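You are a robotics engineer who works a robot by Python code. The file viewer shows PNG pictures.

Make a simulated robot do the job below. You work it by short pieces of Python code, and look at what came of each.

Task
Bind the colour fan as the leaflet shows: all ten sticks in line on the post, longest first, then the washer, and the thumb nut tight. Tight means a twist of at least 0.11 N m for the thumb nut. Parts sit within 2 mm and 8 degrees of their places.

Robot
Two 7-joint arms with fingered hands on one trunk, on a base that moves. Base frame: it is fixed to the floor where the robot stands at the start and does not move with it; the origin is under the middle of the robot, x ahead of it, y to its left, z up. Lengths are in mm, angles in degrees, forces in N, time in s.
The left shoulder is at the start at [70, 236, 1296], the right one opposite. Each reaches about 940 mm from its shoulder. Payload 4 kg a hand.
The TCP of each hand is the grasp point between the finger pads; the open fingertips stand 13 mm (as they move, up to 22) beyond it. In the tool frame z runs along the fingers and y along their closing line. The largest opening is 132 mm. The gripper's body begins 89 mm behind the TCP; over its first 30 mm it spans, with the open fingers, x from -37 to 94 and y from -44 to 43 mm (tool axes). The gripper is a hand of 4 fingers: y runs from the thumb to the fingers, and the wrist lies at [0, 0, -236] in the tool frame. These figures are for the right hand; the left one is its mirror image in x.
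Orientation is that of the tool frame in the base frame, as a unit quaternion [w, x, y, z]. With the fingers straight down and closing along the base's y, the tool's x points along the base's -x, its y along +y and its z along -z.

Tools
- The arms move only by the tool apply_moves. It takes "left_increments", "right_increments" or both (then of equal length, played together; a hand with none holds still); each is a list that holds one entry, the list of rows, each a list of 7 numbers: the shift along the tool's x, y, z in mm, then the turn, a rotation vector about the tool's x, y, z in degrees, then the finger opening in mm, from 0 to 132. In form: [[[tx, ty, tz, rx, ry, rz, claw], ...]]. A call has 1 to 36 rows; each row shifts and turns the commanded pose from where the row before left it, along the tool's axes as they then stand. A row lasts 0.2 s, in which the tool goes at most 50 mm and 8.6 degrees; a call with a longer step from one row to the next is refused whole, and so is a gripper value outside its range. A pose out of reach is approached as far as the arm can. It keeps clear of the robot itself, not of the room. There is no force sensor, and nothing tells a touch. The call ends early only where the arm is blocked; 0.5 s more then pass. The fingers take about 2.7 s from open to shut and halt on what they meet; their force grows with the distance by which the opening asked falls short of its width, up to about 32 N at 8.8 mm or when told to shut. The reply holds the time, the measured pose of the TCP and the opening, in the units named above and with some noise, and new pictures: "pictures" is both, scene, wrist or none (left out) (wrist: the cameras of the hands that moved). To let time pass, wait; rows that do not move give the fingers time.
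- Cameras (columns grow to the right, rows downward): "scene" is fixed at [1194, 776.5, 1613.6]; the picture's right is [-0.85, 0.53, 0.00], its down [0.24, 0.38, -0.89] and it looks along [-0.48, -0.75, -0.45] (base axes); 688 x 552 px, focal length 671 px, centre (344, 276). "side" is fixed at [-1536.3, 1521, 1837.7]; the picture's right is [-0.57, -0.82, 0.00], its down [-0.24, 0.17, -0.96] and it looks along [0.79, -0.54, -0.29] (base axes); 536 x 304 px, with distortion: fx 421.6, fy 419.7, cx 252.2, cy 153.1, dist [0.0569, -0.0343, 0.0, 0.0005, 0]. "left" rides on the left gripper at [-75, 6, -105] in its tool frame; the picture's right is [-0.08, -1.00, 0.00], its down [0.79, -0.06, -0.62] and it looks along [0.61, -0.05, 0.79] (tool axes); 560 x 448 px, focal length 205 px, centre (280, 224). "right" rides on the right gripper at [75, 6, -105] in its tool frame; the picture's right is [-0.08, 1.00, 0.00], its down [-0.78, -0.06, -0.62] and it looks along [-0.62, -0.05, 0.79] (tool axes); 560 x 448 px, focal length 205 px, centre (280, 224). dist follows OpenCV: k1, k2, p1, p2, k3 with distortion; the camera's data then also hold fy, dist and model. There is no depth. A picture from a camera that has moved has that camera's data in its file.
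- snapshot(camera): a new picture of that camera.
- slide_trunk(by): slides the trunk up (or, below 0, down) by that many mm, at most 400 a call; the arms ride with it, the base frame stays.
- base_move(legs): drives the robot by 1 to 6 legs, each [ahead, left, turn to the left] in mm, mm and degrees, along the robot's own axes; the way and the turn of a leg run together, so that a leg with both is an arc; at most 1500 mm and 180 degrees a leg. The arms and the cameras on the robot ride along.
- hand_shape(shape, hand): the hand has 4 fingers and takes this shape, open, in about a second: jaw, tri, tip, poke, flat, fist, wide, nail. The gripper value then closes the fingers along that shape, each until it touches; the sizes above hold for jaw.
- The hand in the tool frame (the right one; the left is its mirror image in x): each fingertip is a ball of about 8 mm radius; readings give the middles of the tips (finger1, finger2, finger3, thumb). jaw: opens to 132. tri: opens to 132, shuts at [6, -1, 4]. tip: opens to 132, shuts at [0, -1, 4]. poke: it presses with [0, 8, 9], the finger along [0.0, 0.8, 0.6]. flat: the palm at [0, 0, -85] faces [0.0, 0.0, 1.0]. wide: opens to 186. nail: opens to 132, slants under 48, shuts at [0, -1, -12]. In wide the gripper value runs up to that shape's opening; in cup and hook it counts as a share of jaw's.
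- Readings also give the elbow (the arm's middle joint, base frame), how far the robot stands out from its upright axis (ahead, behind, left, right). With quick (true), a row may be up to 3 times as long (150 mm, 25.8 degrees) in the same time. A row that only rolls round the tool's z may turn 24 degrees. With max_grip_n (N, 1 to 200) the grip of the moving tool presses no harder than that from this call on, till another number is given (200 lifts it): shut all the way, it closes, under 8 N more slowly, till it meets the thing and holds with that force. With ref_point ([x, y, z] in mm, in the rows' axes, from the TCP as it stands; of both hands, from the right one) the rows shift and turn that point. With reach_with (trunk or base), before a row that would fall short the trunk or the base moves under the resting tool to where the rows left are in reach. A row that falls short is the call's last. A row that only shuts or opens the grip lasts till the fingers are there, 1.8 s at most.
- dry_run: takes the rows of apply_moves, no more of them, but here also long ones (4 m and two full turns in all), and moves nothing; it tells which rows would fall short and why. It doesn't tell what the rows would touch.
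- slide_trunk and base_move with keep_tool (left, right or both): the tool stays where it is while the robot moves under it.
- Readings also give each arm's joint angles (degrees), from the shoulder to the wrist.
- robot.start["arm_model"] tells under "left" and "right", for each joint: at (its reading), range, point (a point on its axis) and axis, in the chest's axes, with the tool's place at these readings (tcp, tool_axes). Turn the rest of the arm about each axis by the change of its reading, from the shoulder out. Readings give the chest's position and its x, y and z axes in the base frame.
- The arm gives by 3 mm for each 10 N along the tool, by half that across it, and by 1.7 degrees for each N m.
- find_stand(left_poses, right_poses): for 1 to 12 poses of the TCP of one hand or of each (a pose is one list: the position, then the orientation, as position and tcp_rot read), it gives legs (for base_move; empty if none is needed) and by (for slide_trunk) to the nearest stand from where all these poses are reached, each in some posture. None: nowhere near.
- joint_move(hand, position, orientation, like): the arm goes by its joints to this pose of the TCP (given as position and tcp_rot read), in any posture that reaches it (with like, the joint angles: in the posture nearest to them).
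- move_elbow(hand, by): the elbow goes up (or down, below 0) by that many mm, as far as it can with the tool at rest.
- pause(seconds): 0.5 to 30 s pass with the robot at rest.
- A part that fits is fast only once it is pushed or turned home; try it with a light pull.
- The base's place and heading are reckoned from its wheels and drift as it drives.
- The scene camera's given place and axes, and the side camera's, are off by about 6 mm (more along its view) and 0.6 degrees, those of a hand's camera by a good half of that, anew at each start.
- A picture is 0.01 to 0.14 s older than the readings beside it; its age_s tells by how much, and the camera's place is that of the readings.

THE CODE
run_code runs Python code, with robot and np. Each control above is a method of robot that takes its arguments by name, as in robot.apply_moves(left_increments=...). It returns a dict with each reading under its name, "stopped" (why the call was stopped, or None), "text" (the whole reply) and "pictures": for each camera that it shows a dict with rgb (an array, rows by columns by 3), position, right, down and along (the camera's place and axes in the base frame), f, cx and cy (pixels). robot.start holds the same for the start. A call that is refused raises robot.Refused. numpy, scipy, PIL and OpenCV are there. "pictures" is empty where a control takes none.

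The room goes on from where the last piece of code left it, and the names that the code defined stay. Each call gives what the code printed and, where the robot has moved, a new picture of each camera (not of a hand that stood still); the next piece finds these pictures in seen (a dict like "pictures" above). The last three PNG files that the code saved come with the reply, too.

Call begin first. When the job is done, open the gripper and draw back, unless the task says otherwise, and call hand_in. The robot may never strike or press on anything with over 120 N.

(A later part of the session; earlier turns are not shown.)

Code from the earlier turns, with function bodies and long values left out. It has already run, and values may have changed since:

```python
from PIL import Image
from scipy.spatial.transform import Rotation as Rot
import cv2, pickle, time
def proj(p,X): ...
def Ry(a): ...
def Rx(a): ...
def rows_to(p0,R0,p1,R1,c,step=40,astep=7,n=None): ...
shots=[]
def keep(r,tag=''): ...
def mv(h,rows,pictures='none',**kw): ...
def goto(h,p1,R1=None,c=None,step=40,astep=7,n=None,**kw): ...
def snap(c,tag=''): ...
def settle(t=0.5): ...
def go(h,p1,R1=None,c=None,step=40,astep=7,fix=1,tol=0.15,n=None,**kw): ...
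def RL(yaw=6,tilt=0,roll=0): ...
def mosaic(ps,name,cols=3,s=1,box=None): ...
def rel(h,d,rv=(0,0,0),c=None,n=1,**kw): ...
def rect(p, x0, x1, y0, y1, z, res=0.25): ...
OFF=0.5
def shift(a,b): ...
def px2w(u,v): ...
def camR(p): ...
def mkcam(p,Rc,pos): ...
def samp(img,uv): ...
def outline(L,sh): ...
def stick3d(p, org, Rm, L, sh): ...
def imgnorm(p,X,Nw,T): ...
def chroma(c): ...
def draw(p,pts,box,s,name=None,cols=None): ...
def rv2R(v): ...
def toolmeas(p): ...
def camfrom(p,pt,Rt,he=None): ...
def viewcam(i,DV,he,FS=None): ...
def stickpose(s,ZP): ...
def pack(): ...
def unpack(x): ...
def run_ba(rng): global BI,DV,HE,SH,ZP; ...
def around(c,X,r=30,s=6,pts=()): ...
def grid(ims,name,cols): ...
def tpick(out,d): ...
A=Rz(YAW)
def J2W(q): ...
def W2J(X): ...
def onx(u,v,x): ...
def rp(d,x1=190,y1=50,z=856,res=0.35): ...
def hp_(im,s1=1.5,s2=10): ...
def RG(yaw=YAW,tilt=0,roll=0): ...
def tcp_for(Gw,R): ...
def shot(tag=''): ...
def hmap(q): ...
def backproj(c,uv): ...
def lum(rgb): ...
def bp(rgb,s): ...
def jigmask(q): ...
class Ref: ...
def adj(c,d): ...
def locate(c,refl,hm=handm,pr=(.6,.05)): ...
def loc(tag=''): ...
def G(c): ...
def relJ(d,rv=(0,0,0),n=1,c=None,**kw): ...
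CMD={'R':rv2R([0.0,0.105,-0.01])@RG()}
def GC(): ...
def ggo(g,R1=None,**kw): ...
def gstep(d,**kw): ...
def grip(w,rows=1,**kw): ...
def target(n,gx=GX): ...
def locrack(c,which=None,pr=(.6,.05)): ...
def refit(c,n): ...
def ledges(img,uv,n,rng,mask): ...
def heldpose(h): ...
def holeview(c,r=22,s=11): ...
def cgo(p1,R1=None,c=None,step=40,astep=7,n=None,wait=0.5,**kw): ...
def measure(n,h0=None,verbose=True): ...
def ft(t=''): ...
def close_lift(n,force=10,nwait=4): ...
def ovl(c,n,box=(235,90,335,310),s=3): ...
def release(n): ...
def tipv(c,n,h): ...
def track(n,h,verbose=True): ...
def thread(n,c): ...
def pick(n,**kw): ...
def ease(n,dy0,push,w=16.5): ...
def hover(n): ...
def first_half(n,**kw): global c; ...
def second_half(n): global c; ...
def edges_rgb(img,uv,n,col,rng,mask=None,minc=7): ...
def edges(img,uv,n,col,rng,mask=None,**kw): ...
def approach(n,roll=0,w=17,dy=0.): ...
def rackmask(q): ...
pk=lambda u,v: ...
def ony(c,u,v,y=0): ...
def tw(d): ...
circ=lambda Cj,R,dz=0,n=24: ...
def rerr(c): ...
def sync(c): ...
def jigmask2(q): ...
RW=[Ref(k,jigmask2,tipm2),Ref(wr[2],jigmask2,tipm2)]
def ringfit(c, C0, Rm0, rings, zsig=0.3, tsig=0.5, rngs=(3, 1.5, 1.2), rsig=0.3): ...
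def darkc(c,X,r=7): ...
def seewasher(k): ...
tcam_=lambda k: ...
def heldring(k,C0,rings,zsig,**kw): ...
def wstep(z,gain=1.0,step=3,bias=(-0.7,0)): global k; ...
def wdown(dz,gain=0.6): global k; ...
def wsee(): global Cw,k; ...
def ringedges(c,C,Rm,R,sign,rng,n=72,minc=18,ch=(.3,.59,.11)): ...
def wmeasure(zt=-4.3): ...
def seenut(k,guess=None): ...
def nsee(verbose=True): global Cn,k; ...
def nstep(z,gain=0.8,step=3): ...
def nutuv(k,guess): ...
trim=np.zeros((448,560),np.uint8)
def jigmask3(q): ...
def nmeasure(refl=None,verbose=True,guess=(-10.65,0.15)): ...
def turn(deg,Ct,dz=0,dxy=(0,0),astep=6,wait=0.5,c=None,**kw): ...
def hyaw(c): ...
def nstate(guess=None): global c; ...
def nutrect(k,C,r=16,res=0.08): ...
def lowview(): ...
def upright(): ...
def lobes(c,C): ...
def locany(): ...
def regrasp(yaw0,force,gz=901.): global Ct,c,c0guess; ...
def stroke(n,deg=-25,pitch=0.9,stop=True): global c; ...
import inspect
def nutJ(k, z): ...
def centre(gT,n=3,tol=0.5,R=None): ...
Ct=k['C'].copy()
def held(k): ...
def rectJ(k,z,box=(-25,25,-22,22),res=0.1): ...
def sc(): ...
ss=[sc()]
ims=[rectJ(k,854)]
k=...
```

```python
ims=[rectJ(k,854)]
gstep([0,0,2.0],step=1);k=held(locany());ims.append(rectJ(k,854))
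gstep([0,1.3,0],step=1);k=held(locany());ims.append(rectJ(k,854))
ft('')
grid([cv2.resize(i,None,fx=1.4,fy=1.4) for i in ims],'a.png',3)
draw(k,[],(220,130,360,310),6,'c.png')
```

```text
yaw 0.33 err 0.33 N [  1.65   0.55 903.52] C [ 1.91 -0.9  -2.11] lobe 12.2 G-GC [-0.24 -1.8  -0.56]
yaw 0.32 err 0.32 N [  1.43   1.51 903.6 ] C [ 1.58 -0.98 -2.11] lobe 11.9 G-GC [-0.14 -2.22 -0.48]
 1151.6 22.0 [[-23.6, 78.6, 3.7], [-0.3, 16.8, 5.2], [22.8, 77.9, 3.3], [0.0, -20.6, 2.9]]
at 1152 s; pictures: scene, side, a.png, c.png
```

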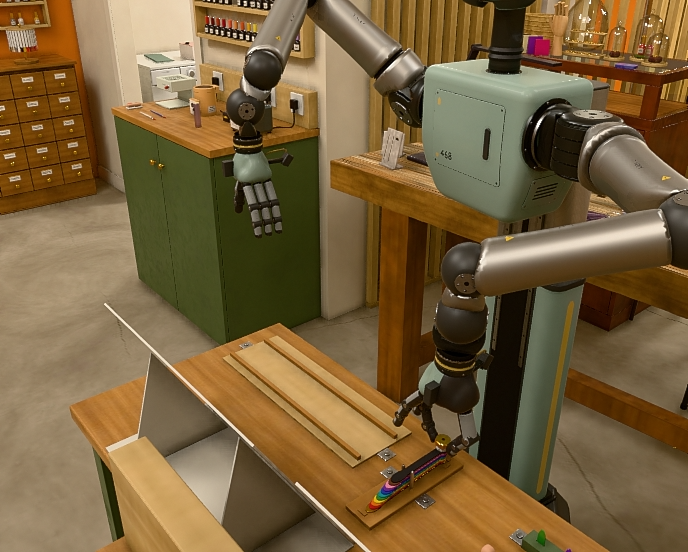

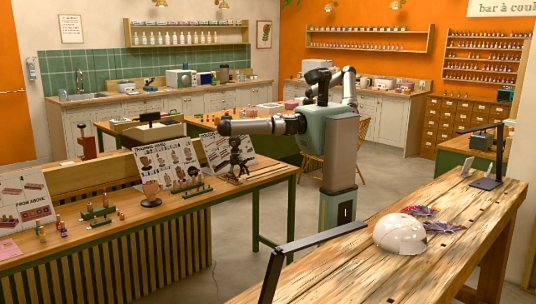

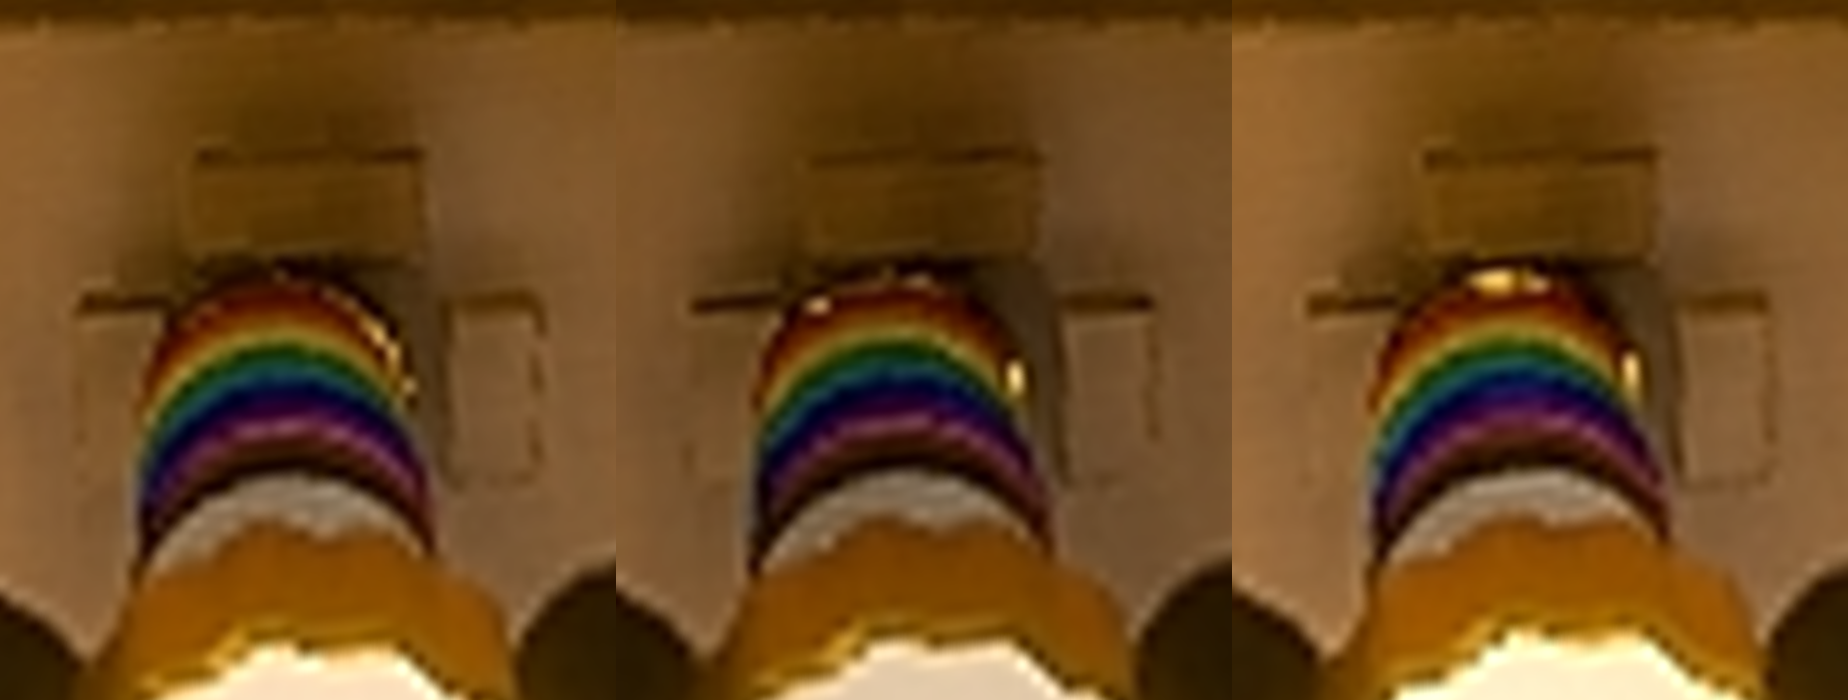

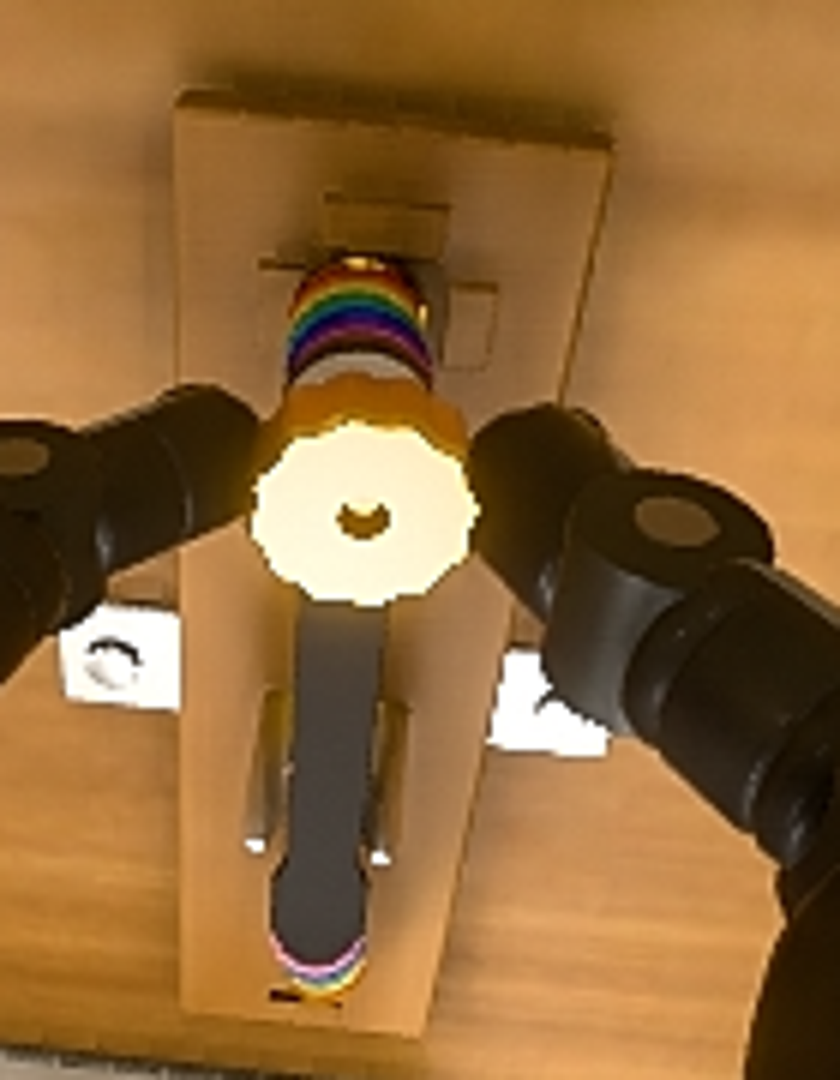

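```python
ims=[rectJ(k,854)]
gstep([0,-0.5,2.2],step=1);k=held(locany());ims.append(rectJ(k,854))
def marks(im,box=(-25,25,-22,22),res=0.1,f=1.4):
    im=cv2.resize(im,None,fx=f,fy=f)
    for y in range(-20,21,5):
        u=int((y-box[2])/res*f);cv2.line(im,(u,int(13/res*f)),(u,int(14/res*f)),(0,255,0),1)
    return im
grid([marks(i) for i in ims],'a.png',3)
draw(k,[],(220,130,360,310),6,'c.png')
```

```text
yaw 0.31 err 0.31 N [  1.29   0.75 904.27] C [ 1.27 -0.55 -2.09] lobe 11.1 G-GC [ 0.03 -2.05 -2.01]
at 1153 s; pictures: scene, side, a.png, c.png
```

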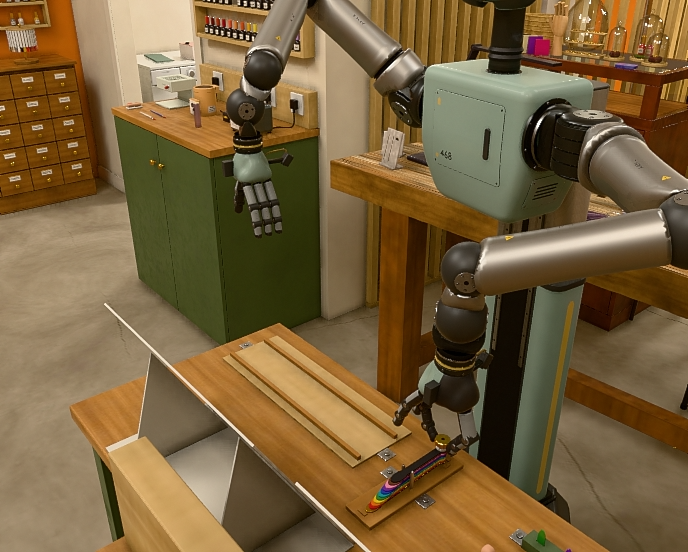

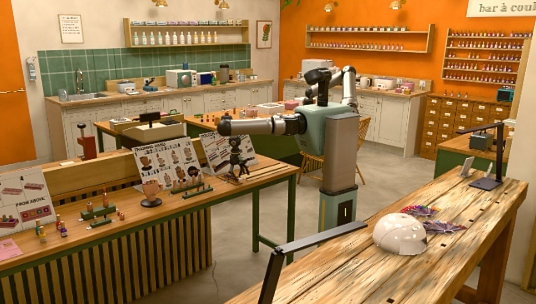

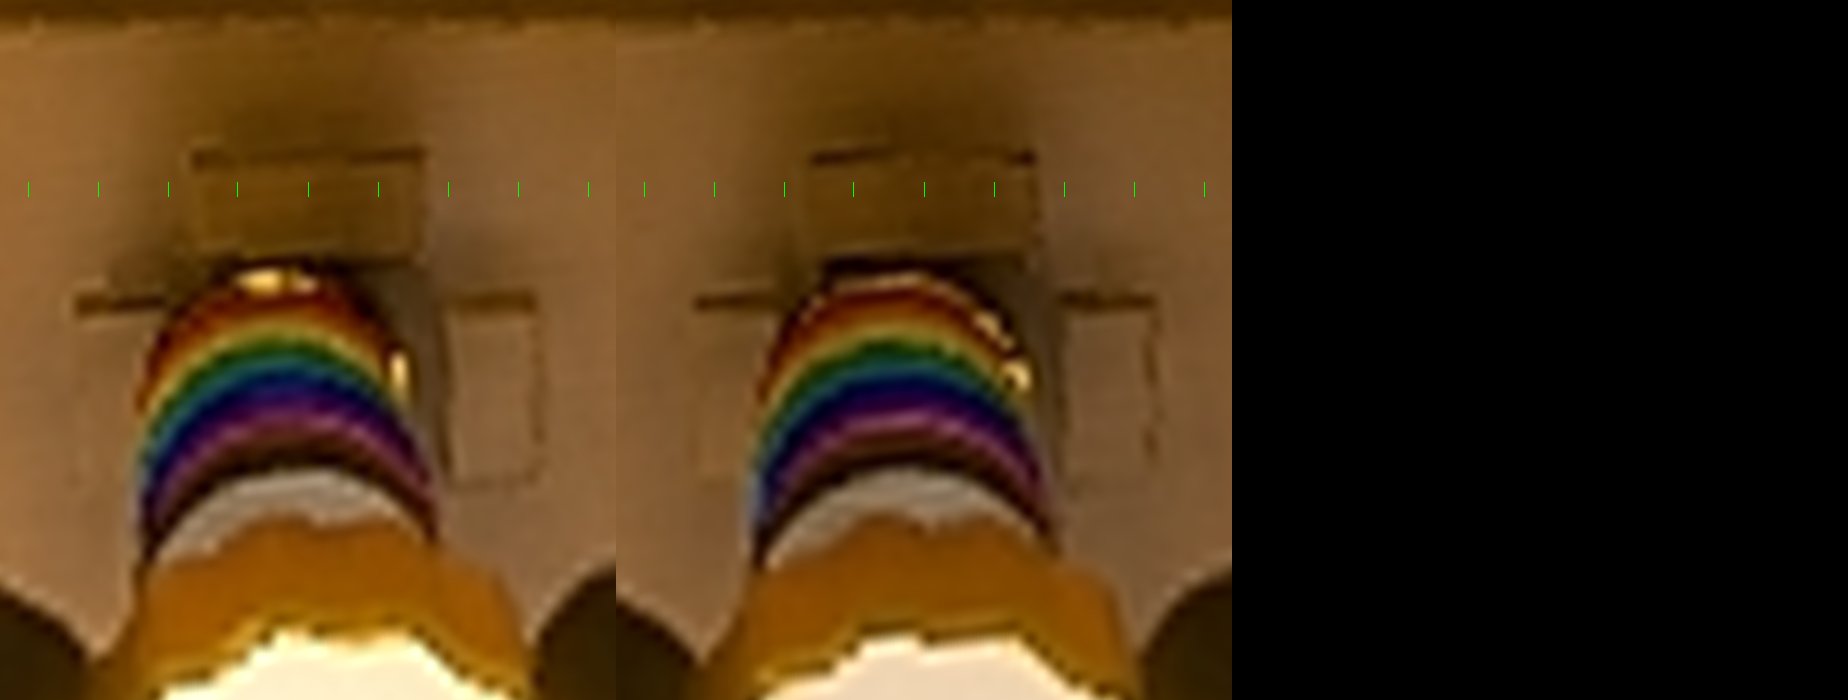

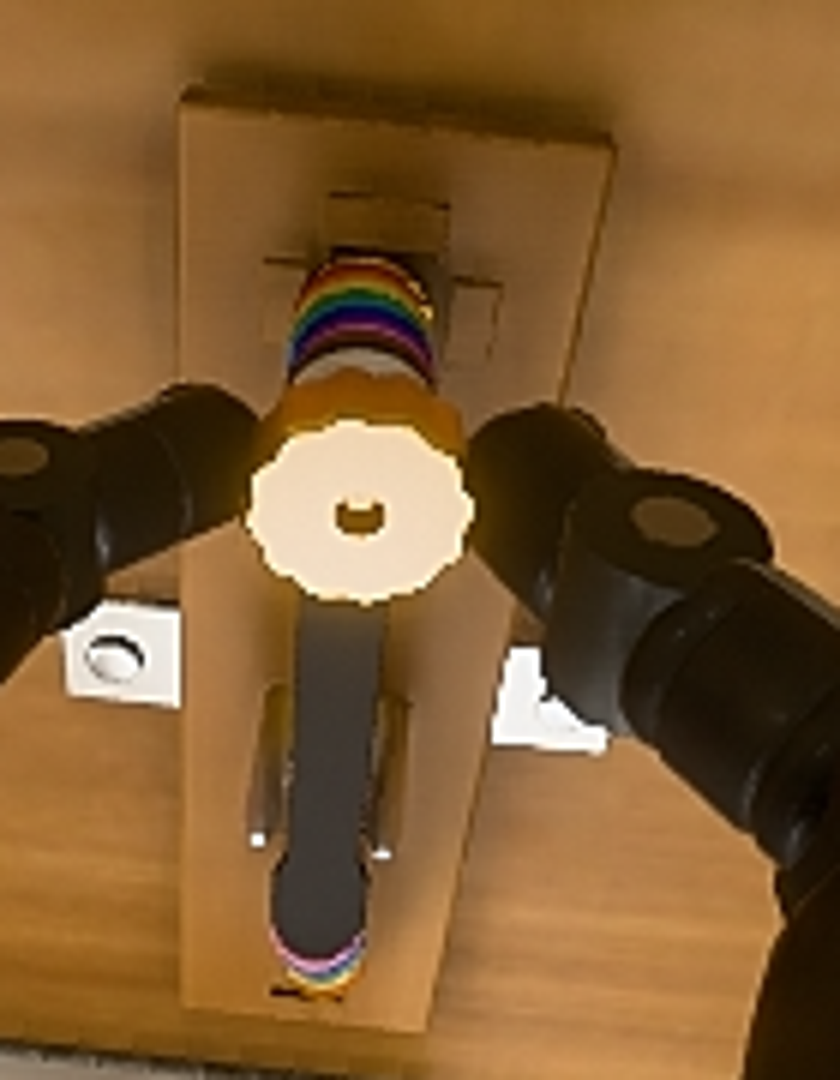

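```python
ims=[rectJ(k,854)]
def rollJ(deg,d=(0,0,0),axis=0):
    ax=A[:,axis];R1=Rot.from_rotvec(ax*np.radians(deg)).as_matrix()@CMD['R']
    ggo(GC()+np.array(d,float),R1,step=1,astep=1)
gstep([0,0,1.0],step=1);k=held(locany());ims.append(rectJ(k,854))
rollJ(2.2);k=held(locany());ims.append(rectJ(k,854))
grid([marks(i) for i in ims],'a.png',3)
draw(k,[],(220,130,360,310),6,'c.png')
```

```text
yaw 0.30 err 0.30 N [  1.1   -0.08 905.9 ] C [ 0.85 -0.07 -2.1 ] lobe 11.0 G-GC [ 0.26 -2.39 -1.42]
yaw 0.20 err 0.20 N [  0.92  -0.88 906.44] C [ 0.99 -0.06 -2.1 ] lobe 10.5 G-GC [-0.02 -2.96 -0.9 ]
at 1155 s; pictures: scene, side, a.png, c.png
```

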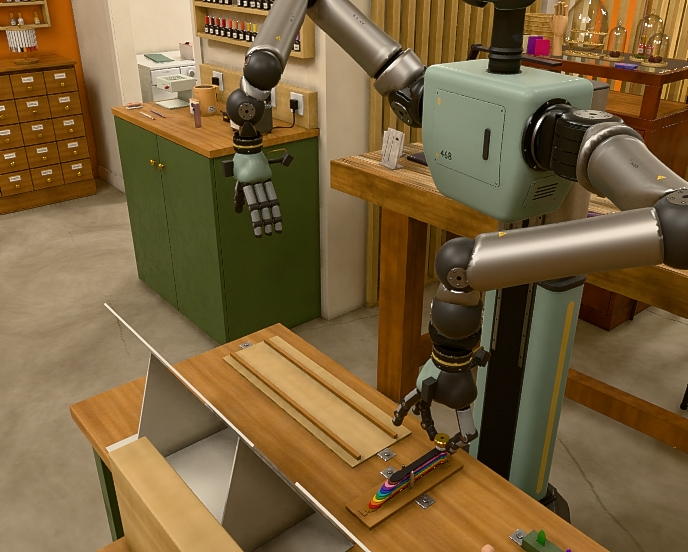

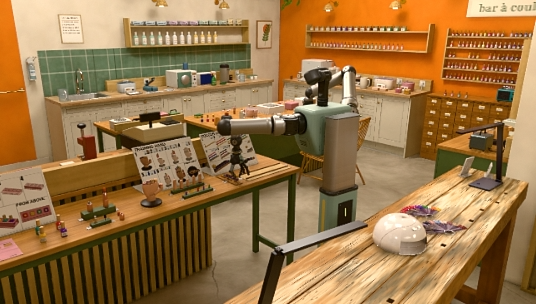

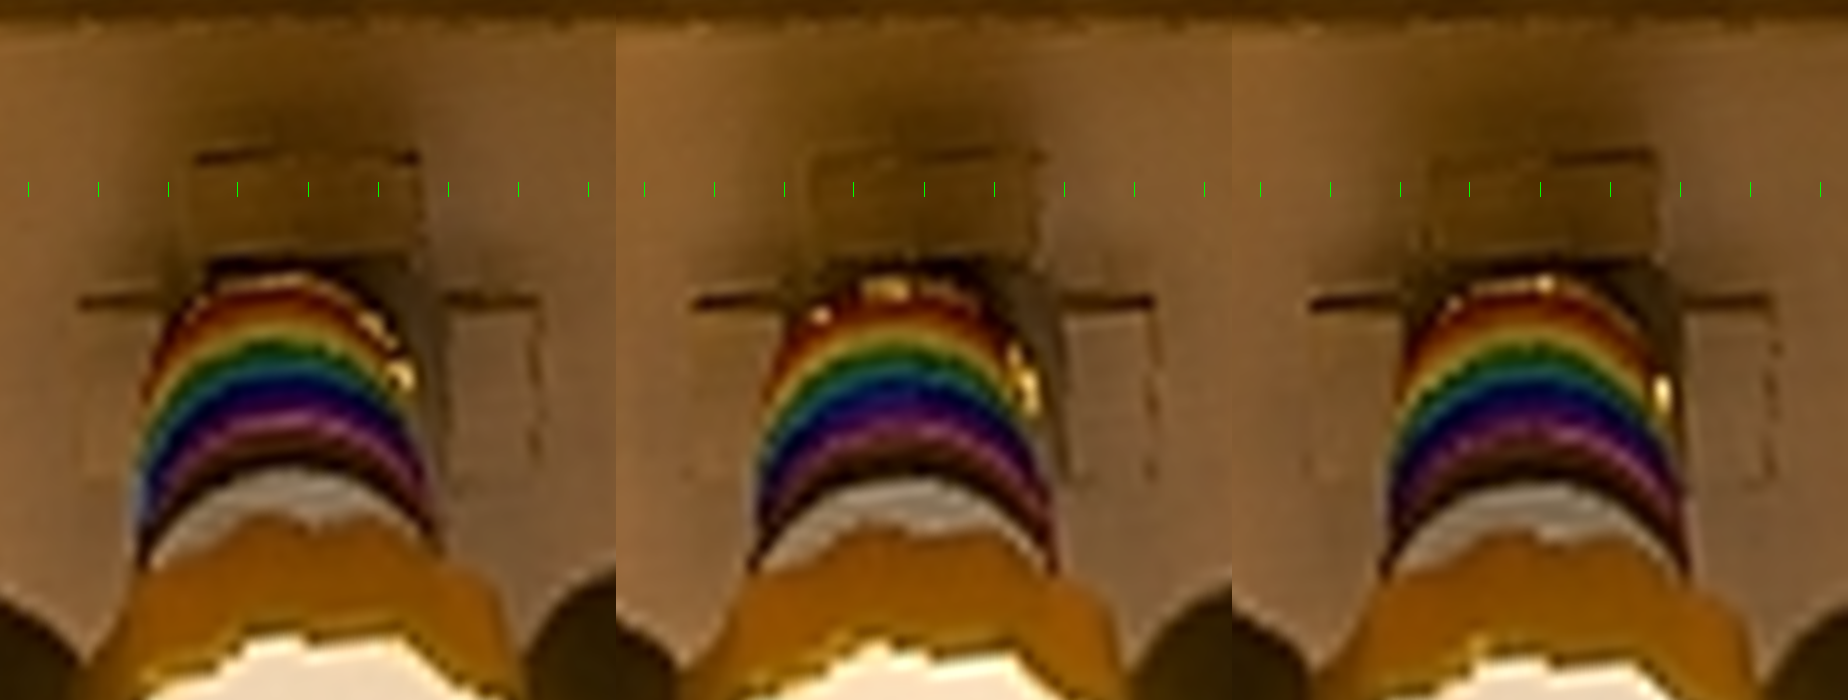

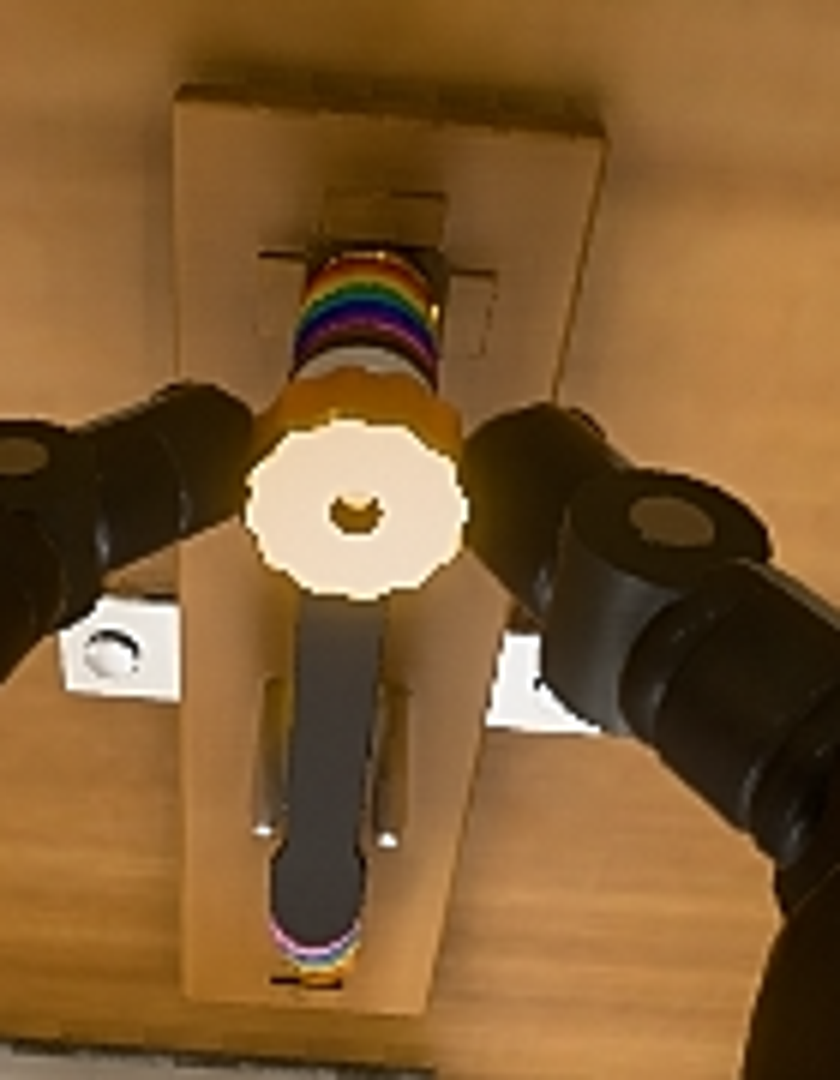

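```python
ims=[rectJ(k,854)]
gstep([0,0.6,-1.0],step=1);k=held(locany());ims.append(rectJ(k,854))
gstep([0,0,-1.5],step=1);k=held(locany());ims.append(rectJ(k,854))
grid([marks(i) for i in ims],'a.png',3)
draw(k,[],(220,130,360,310),6,'c.png')
```

```text
yaw 0.19 err 0.19 N [  0.55  -0.79 905.08] C [ 1.08 -0.03 -2.1 ] lobe 10.2 G-GC [-0.48 -3.44 -1.25]
yaw 0.20 err 0.20 N [  0.75  -0.91 904.67] C [ 1.07 -0.17 -2.15] lobe 10.7 G-GC [-0.27 -3.7  -0.21]
at 1158 s; pictures: scene, side, a.png, c.png
```

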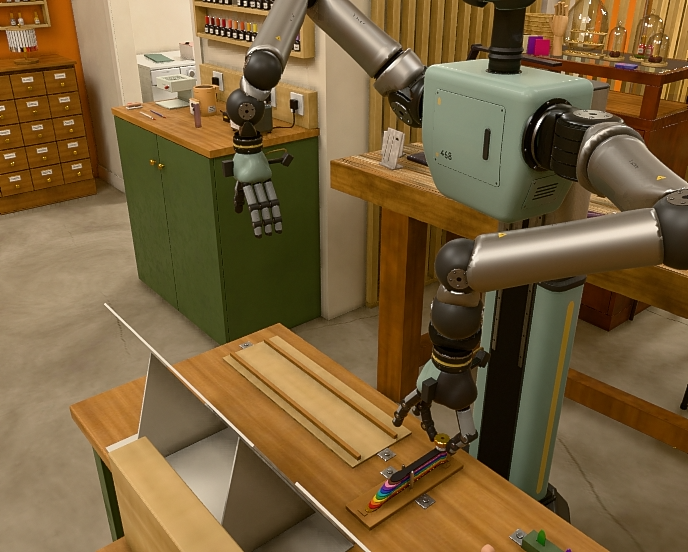

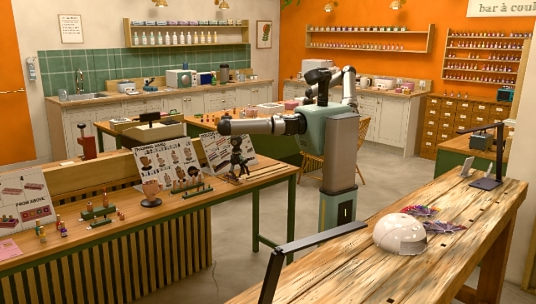

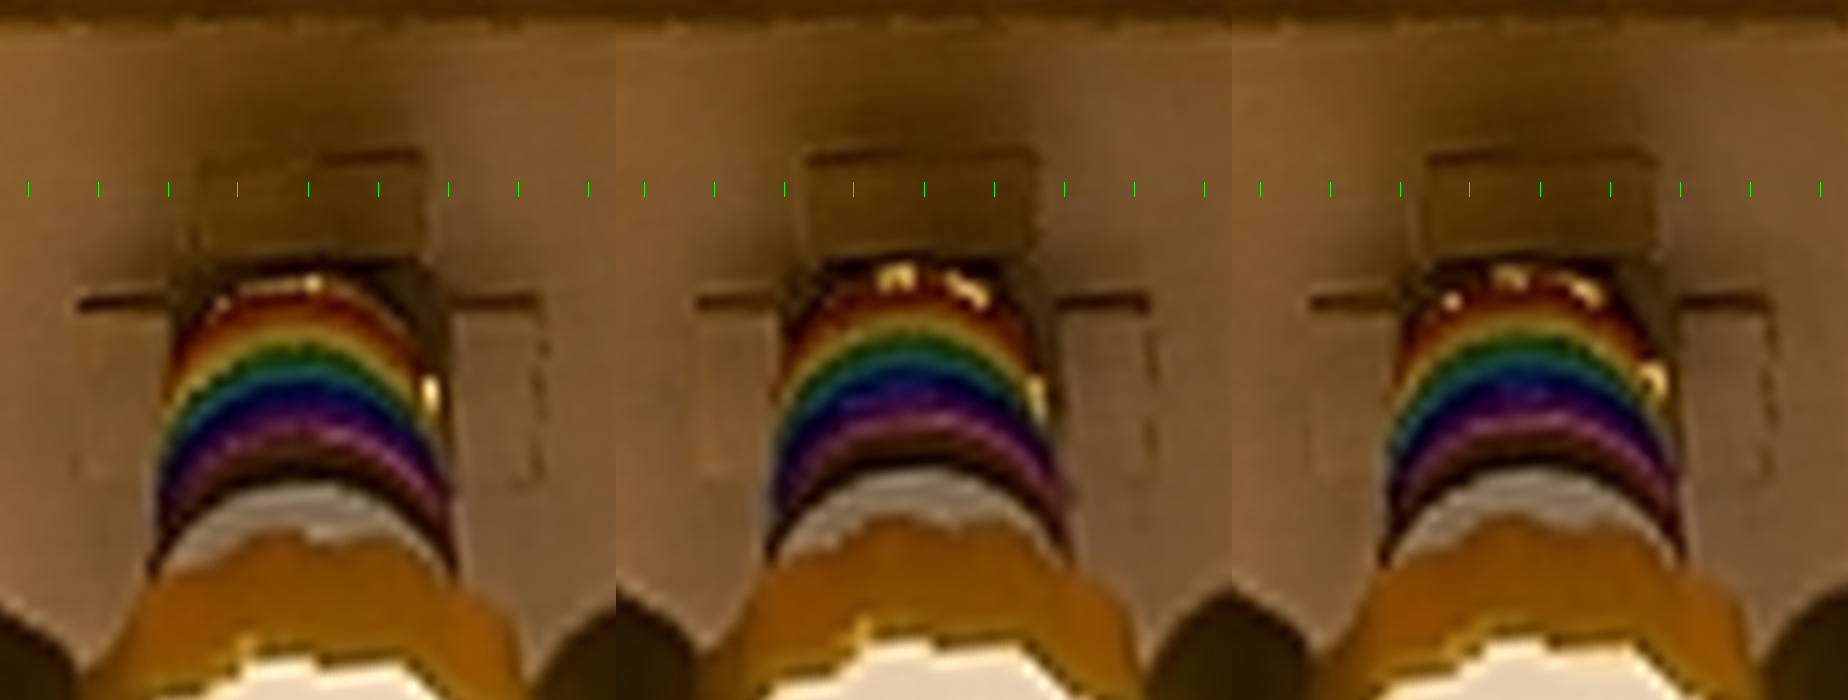

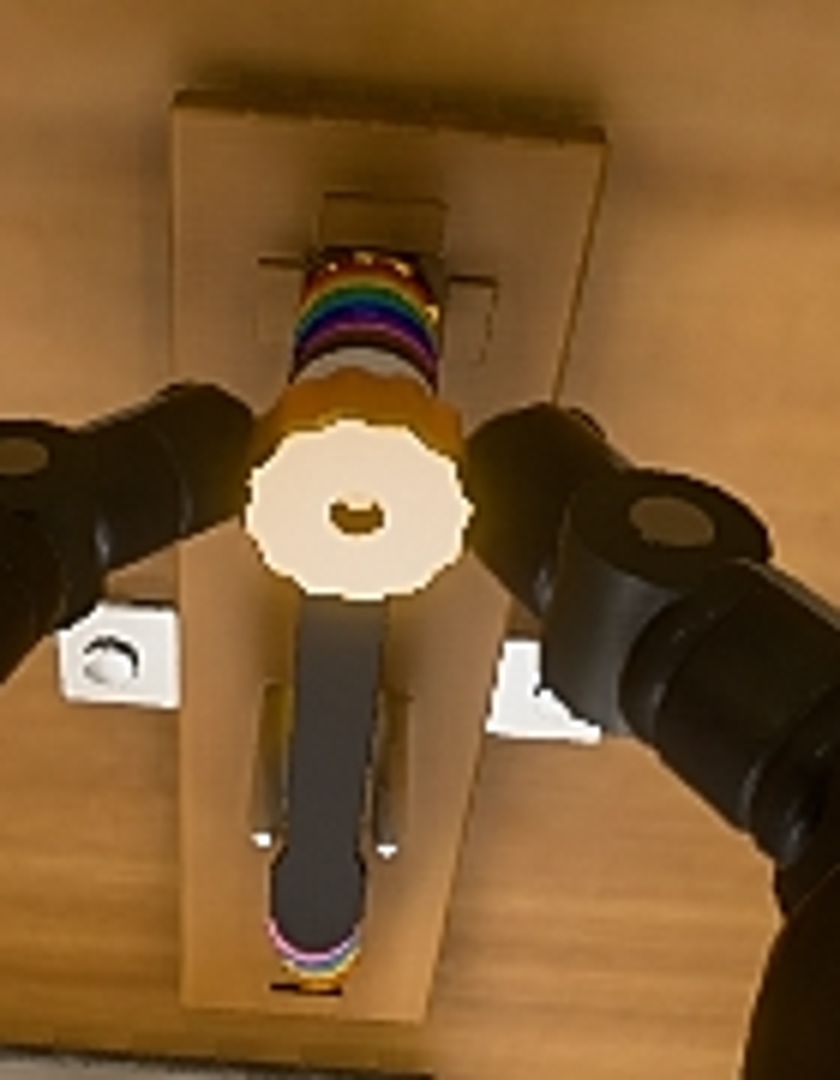

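```python
ims=[]
gstep([0,0.9,0],step=1);k=held(locany());ims.append(rectJ(k,854))
gstep([0,0,-1.2],step=1);k=held(locany());ims.append(rectJ(k,854))
gstep([0,0,-1.2],step=1);k=held(locany());ims.append(rectJ(k,854))
grid([marks(i) for i in ims],'a.png',3)
draw(k,[],(220,130,360,310),6,'c.png')
```

```text
yaw 0.20 err 0.20 N [  0.98  -0.02 904.64] C [ 1.31 -0.37 -2.16] lobe 10.7 G-GC [-0.28 -3.9  -0.25]
yaw 0.20 err 0.20 N [  1.15   0.65 904.42] C [ 1.52 -0.3  -2.11] lobe 11.0 G-GC [-0.32 -3.17  0.77]
yaw 0.19 err 0.19 N [  1.95   1.55 903.11] C [ 2.06 -0.55 -2.13] lobe 10.9 G-GC [-0.06 -2.52  0.65]
at 1161 s; pictures: scene, side, a.png, c.png
```

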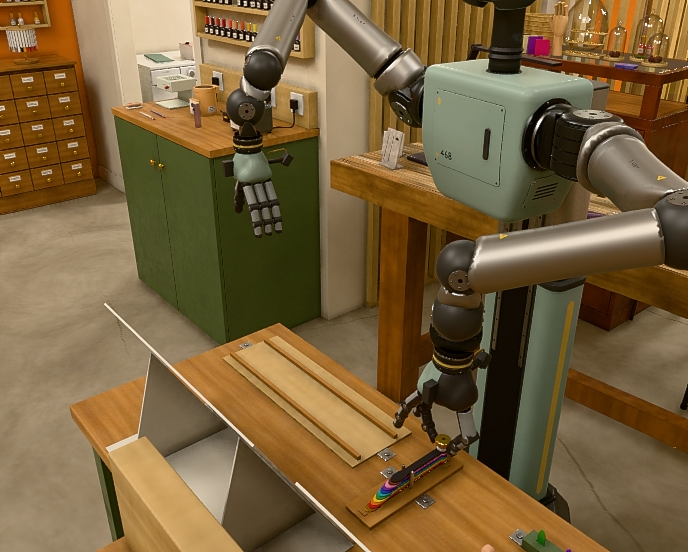

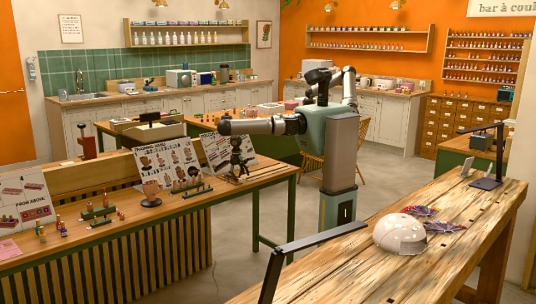

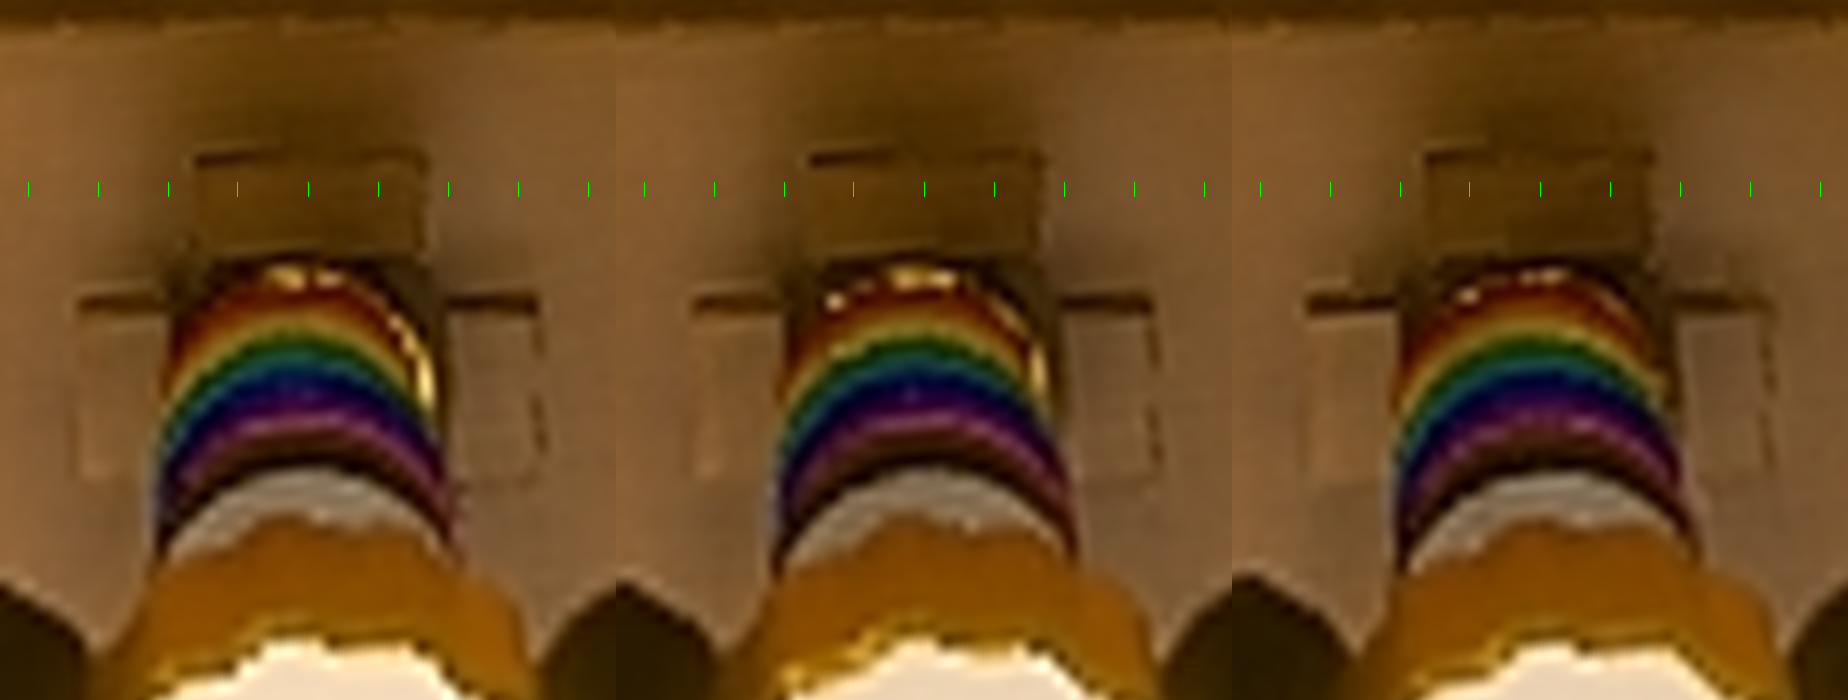

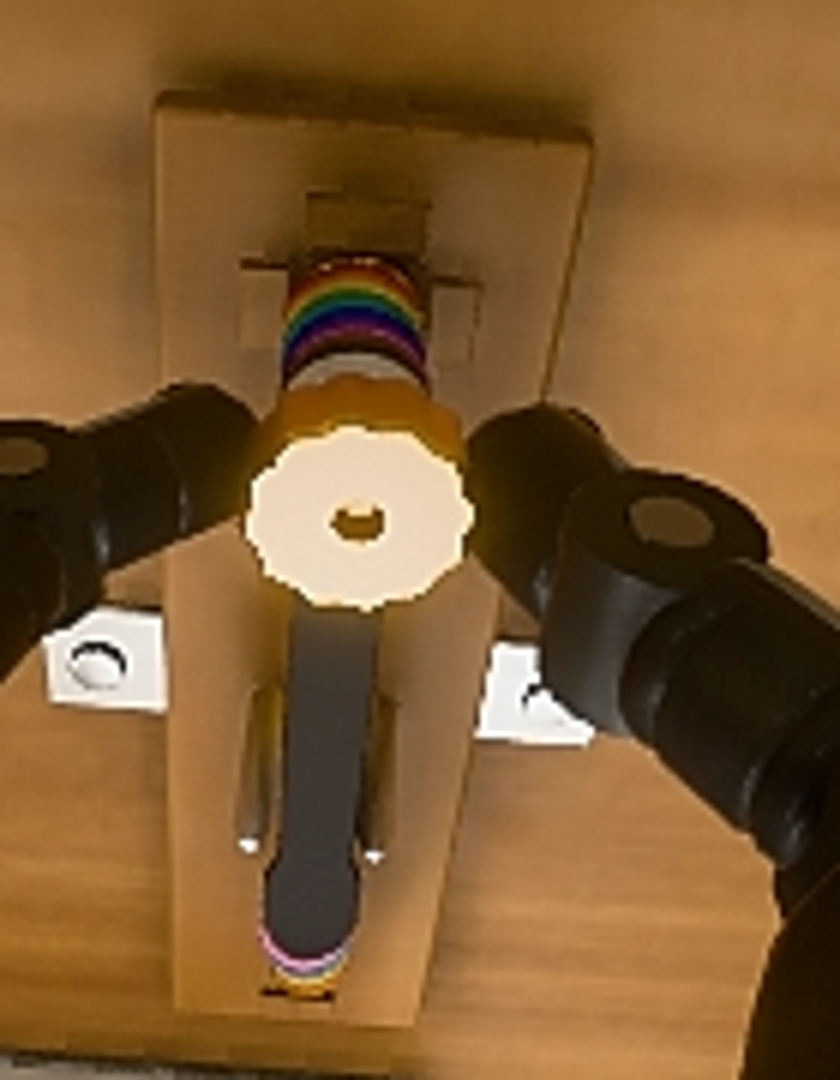

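```python
L=[]
for n,v in list(globals().items()):
    if isinstance(v,dict) and 'rgb' in v and 'pt' in v:
        p=W2J(v['position']);print(n,v.get('tag'),p.round(0),round(hyaw(v),0),'ncc' in v)
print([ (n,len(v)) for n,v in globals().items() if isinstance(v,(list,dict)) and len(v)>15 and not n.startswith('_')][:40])
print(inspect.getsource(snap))
```

```text
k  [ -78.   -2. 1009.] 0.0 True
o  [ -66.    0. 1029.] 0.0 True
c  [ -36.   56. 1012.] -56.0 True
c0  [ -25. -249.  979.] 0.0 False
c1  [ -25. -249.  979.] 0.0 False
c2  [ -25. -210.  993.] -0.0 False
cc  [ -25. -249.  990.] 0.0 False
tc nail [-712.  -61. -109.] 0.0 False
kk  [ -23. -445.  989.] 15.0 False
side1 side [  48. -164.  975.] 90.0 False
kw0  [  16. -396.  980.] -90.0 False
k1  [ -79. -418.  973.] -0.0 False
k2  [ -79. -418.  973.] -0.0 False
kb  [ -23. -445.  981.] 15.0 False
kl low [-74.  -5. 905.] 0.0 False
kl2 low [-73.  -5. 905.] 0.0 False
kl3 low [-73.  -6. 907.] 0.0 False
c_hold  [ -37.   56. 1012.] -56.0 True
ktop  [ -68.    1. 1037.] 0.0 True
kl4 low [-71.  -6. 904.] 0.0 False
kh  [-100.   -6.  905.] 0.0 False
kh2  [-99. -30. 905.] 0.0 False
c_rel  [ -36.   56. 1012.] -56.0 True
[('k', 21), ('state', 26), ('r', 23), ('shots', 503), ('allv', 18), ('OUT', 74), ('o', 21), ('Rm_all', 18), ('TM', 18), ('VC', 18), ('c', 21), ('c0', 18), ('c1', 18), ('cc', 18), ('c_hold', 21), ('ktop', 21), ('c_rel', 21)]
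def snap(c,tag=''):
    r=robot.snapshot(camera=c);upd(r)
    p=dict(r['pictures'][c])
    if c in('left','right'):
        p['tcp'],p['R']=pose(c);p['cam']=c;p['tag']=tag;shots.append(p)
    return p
at 1161 s; pictures: none, as the robot has not moved
```

```python
def reshot(p):
    pt,Rt=toolmeas(p);c_=camfrom(p,pt,Rt);c_['pt']=pt;c_['Rt']=Rt;return c_
cand=[]
for i in range(330,len(shots)):
    p=shots[i]
    if p['cam']!='left':continue
    q=reshot(p);pos=W2J(q['position'])
    if abs(hyaw(q))<3 and abs(pos[1])<10 and -100<pos[0]<-60 and 1000<pos[2]<1045:cand.append((i,pos.round(0).tolist(),p['tag']))
print(cand)
```

```text
[(347, [-75.0, -5.0, 1023.0], ''), (348, [-77.0, -5.0, 1016.0], ''), (349, [-77.0, -7.0, 1012.0], ''), (350, [-77.0, -7.0, 1012.0], ''), (351, [-78.0, -7.0, 1011.0], ''), (352, [-77.0, -5.0, 1009.0], ''), (353, [-77.0, -6.0, 1007.0], ''), (354, [-78.0, -6.0, 1005.0], ''), (355, [-78.0, -6.0, 1004.0], ''), (356, [-79.0, -7.0, 1002.0], ''), (357, [-77.0, -5.0, 1000.0], ''), (360, [-78.0, -5.0, 1029.0], ''), (375, [-66.0, 3.0, 1044.0], ''), (376, [-64.0, 1.0, 1033.0], ''), (377, [-66.0, 1.0, 1029.0], ''), (378, [-65.0, 1.0, 1028.0], ''), (379, [-65.0, 1.0, 1028.0], ''), (380, [-66.0, 2.0, 1029.0], ''), (381, [-65.0, 1.0, 1029.0], ''), (382, [-66.0, 1.0, 1029.0], ''), (383, [-65.0, 2.0, 1025.0], ''), (384, [-66.0, -0.0, 1025.0], ''), (385, [-65.0, 0.0, 1024.0], ''), (386, [-66.0, -0.0, 1023.0], ''), (387, [-66.0, 2.0, 1021.0], ''), (388, [-66.0, 1.0, 1021.0], ''), (389, [-67.0, 2.0, 1021.0], ''), (390, [-66.0, 2.0, 1019.0], ''), (391, [-66.0, 1.0, 1017.0], ''), (392, [-65.0, 1.0, 1017.0], ''), (393, [-65.0, 1.0, 1017.0], ''), (394, [-66.0, 1.0, 1016.0], ''), (395, [-66.0, 1.0, 1016.0], ''), (408, [-67.0, 2.0, 1037.0], ''), (431, [-67.0, 2.0, 1027.0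], ''), (453, [-65.0, 2.0, 1027.0], ''), (476, [-68.0, 0.0, 1037.0], ''), (482, [-80.0, 1.0, 1035.0], ''), (483, [-79.0, 3.0, 1020.0], ''), (484, [-80.0, 2.0, 1015.0], ''), (485, [-79.0, 3.0, 1014.0], ''), (486, [-79.0, 3.0, 1014.0], ''), (487, [-78.0, 0.0, 1014.0], ''), (488, [-78.0, 1.0, 1014.0], ''), (489, [-75.0, 1.0, 1013.0], ''), (490, [-77.0, 0.0, 1013.0], ''), (491, [-76.0, 0.0, 1012.0], ''), (492, [-77.0, 1.0, 1011.0], ''), (493, [-77.0, 1.0, 1011.0], ''), (494, [-76.0, 2.0, 1011.0], ''), (495, [-77.0, 2.0, 1011.0], ''), (496, [-77.0, 1.0, 1013.0], ''), (497, [-78.0, -4.0, 1014.0], ''), (498, [-78.0, -3.0, 1012.0], ''), (499, [-78.0, -4.0, 1012.0], ''), (500, [-78.0, -2.0, 1012.0], ''), (501, [-78.0, -2.0, 1012.0], ''), (502, [-77.0, -1.0, 1010.0], '')]
at 1161 s; pictures: none, as the robot has not moved
```

```python
old=[locate(reshot(shots[i]),RW,trim) for i in (349,351,360)]
ims=[cv2.resize((255*np.clip(rectJ(q,854,box=(-18,12,-18,18),res=0.1)/180.,0,1)**0.8).astype(np.uint8),None,fx=2,fy=2,interpolation=cv2.INTER_CUBIC) for q in old+[k]]
grid(ims,'a.png',2)
ims=[cv2.resize(rectJ(q,854,box=(160,215,-18,18),res=0.1),None,fx=1.2,fy=1.2,interpolation=cv2.INTER_CUBIC) for q in old+[k]]
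grid(ims,'b.png',4)
```

```text
at 1161 s; pictures: a.png, b.png
```

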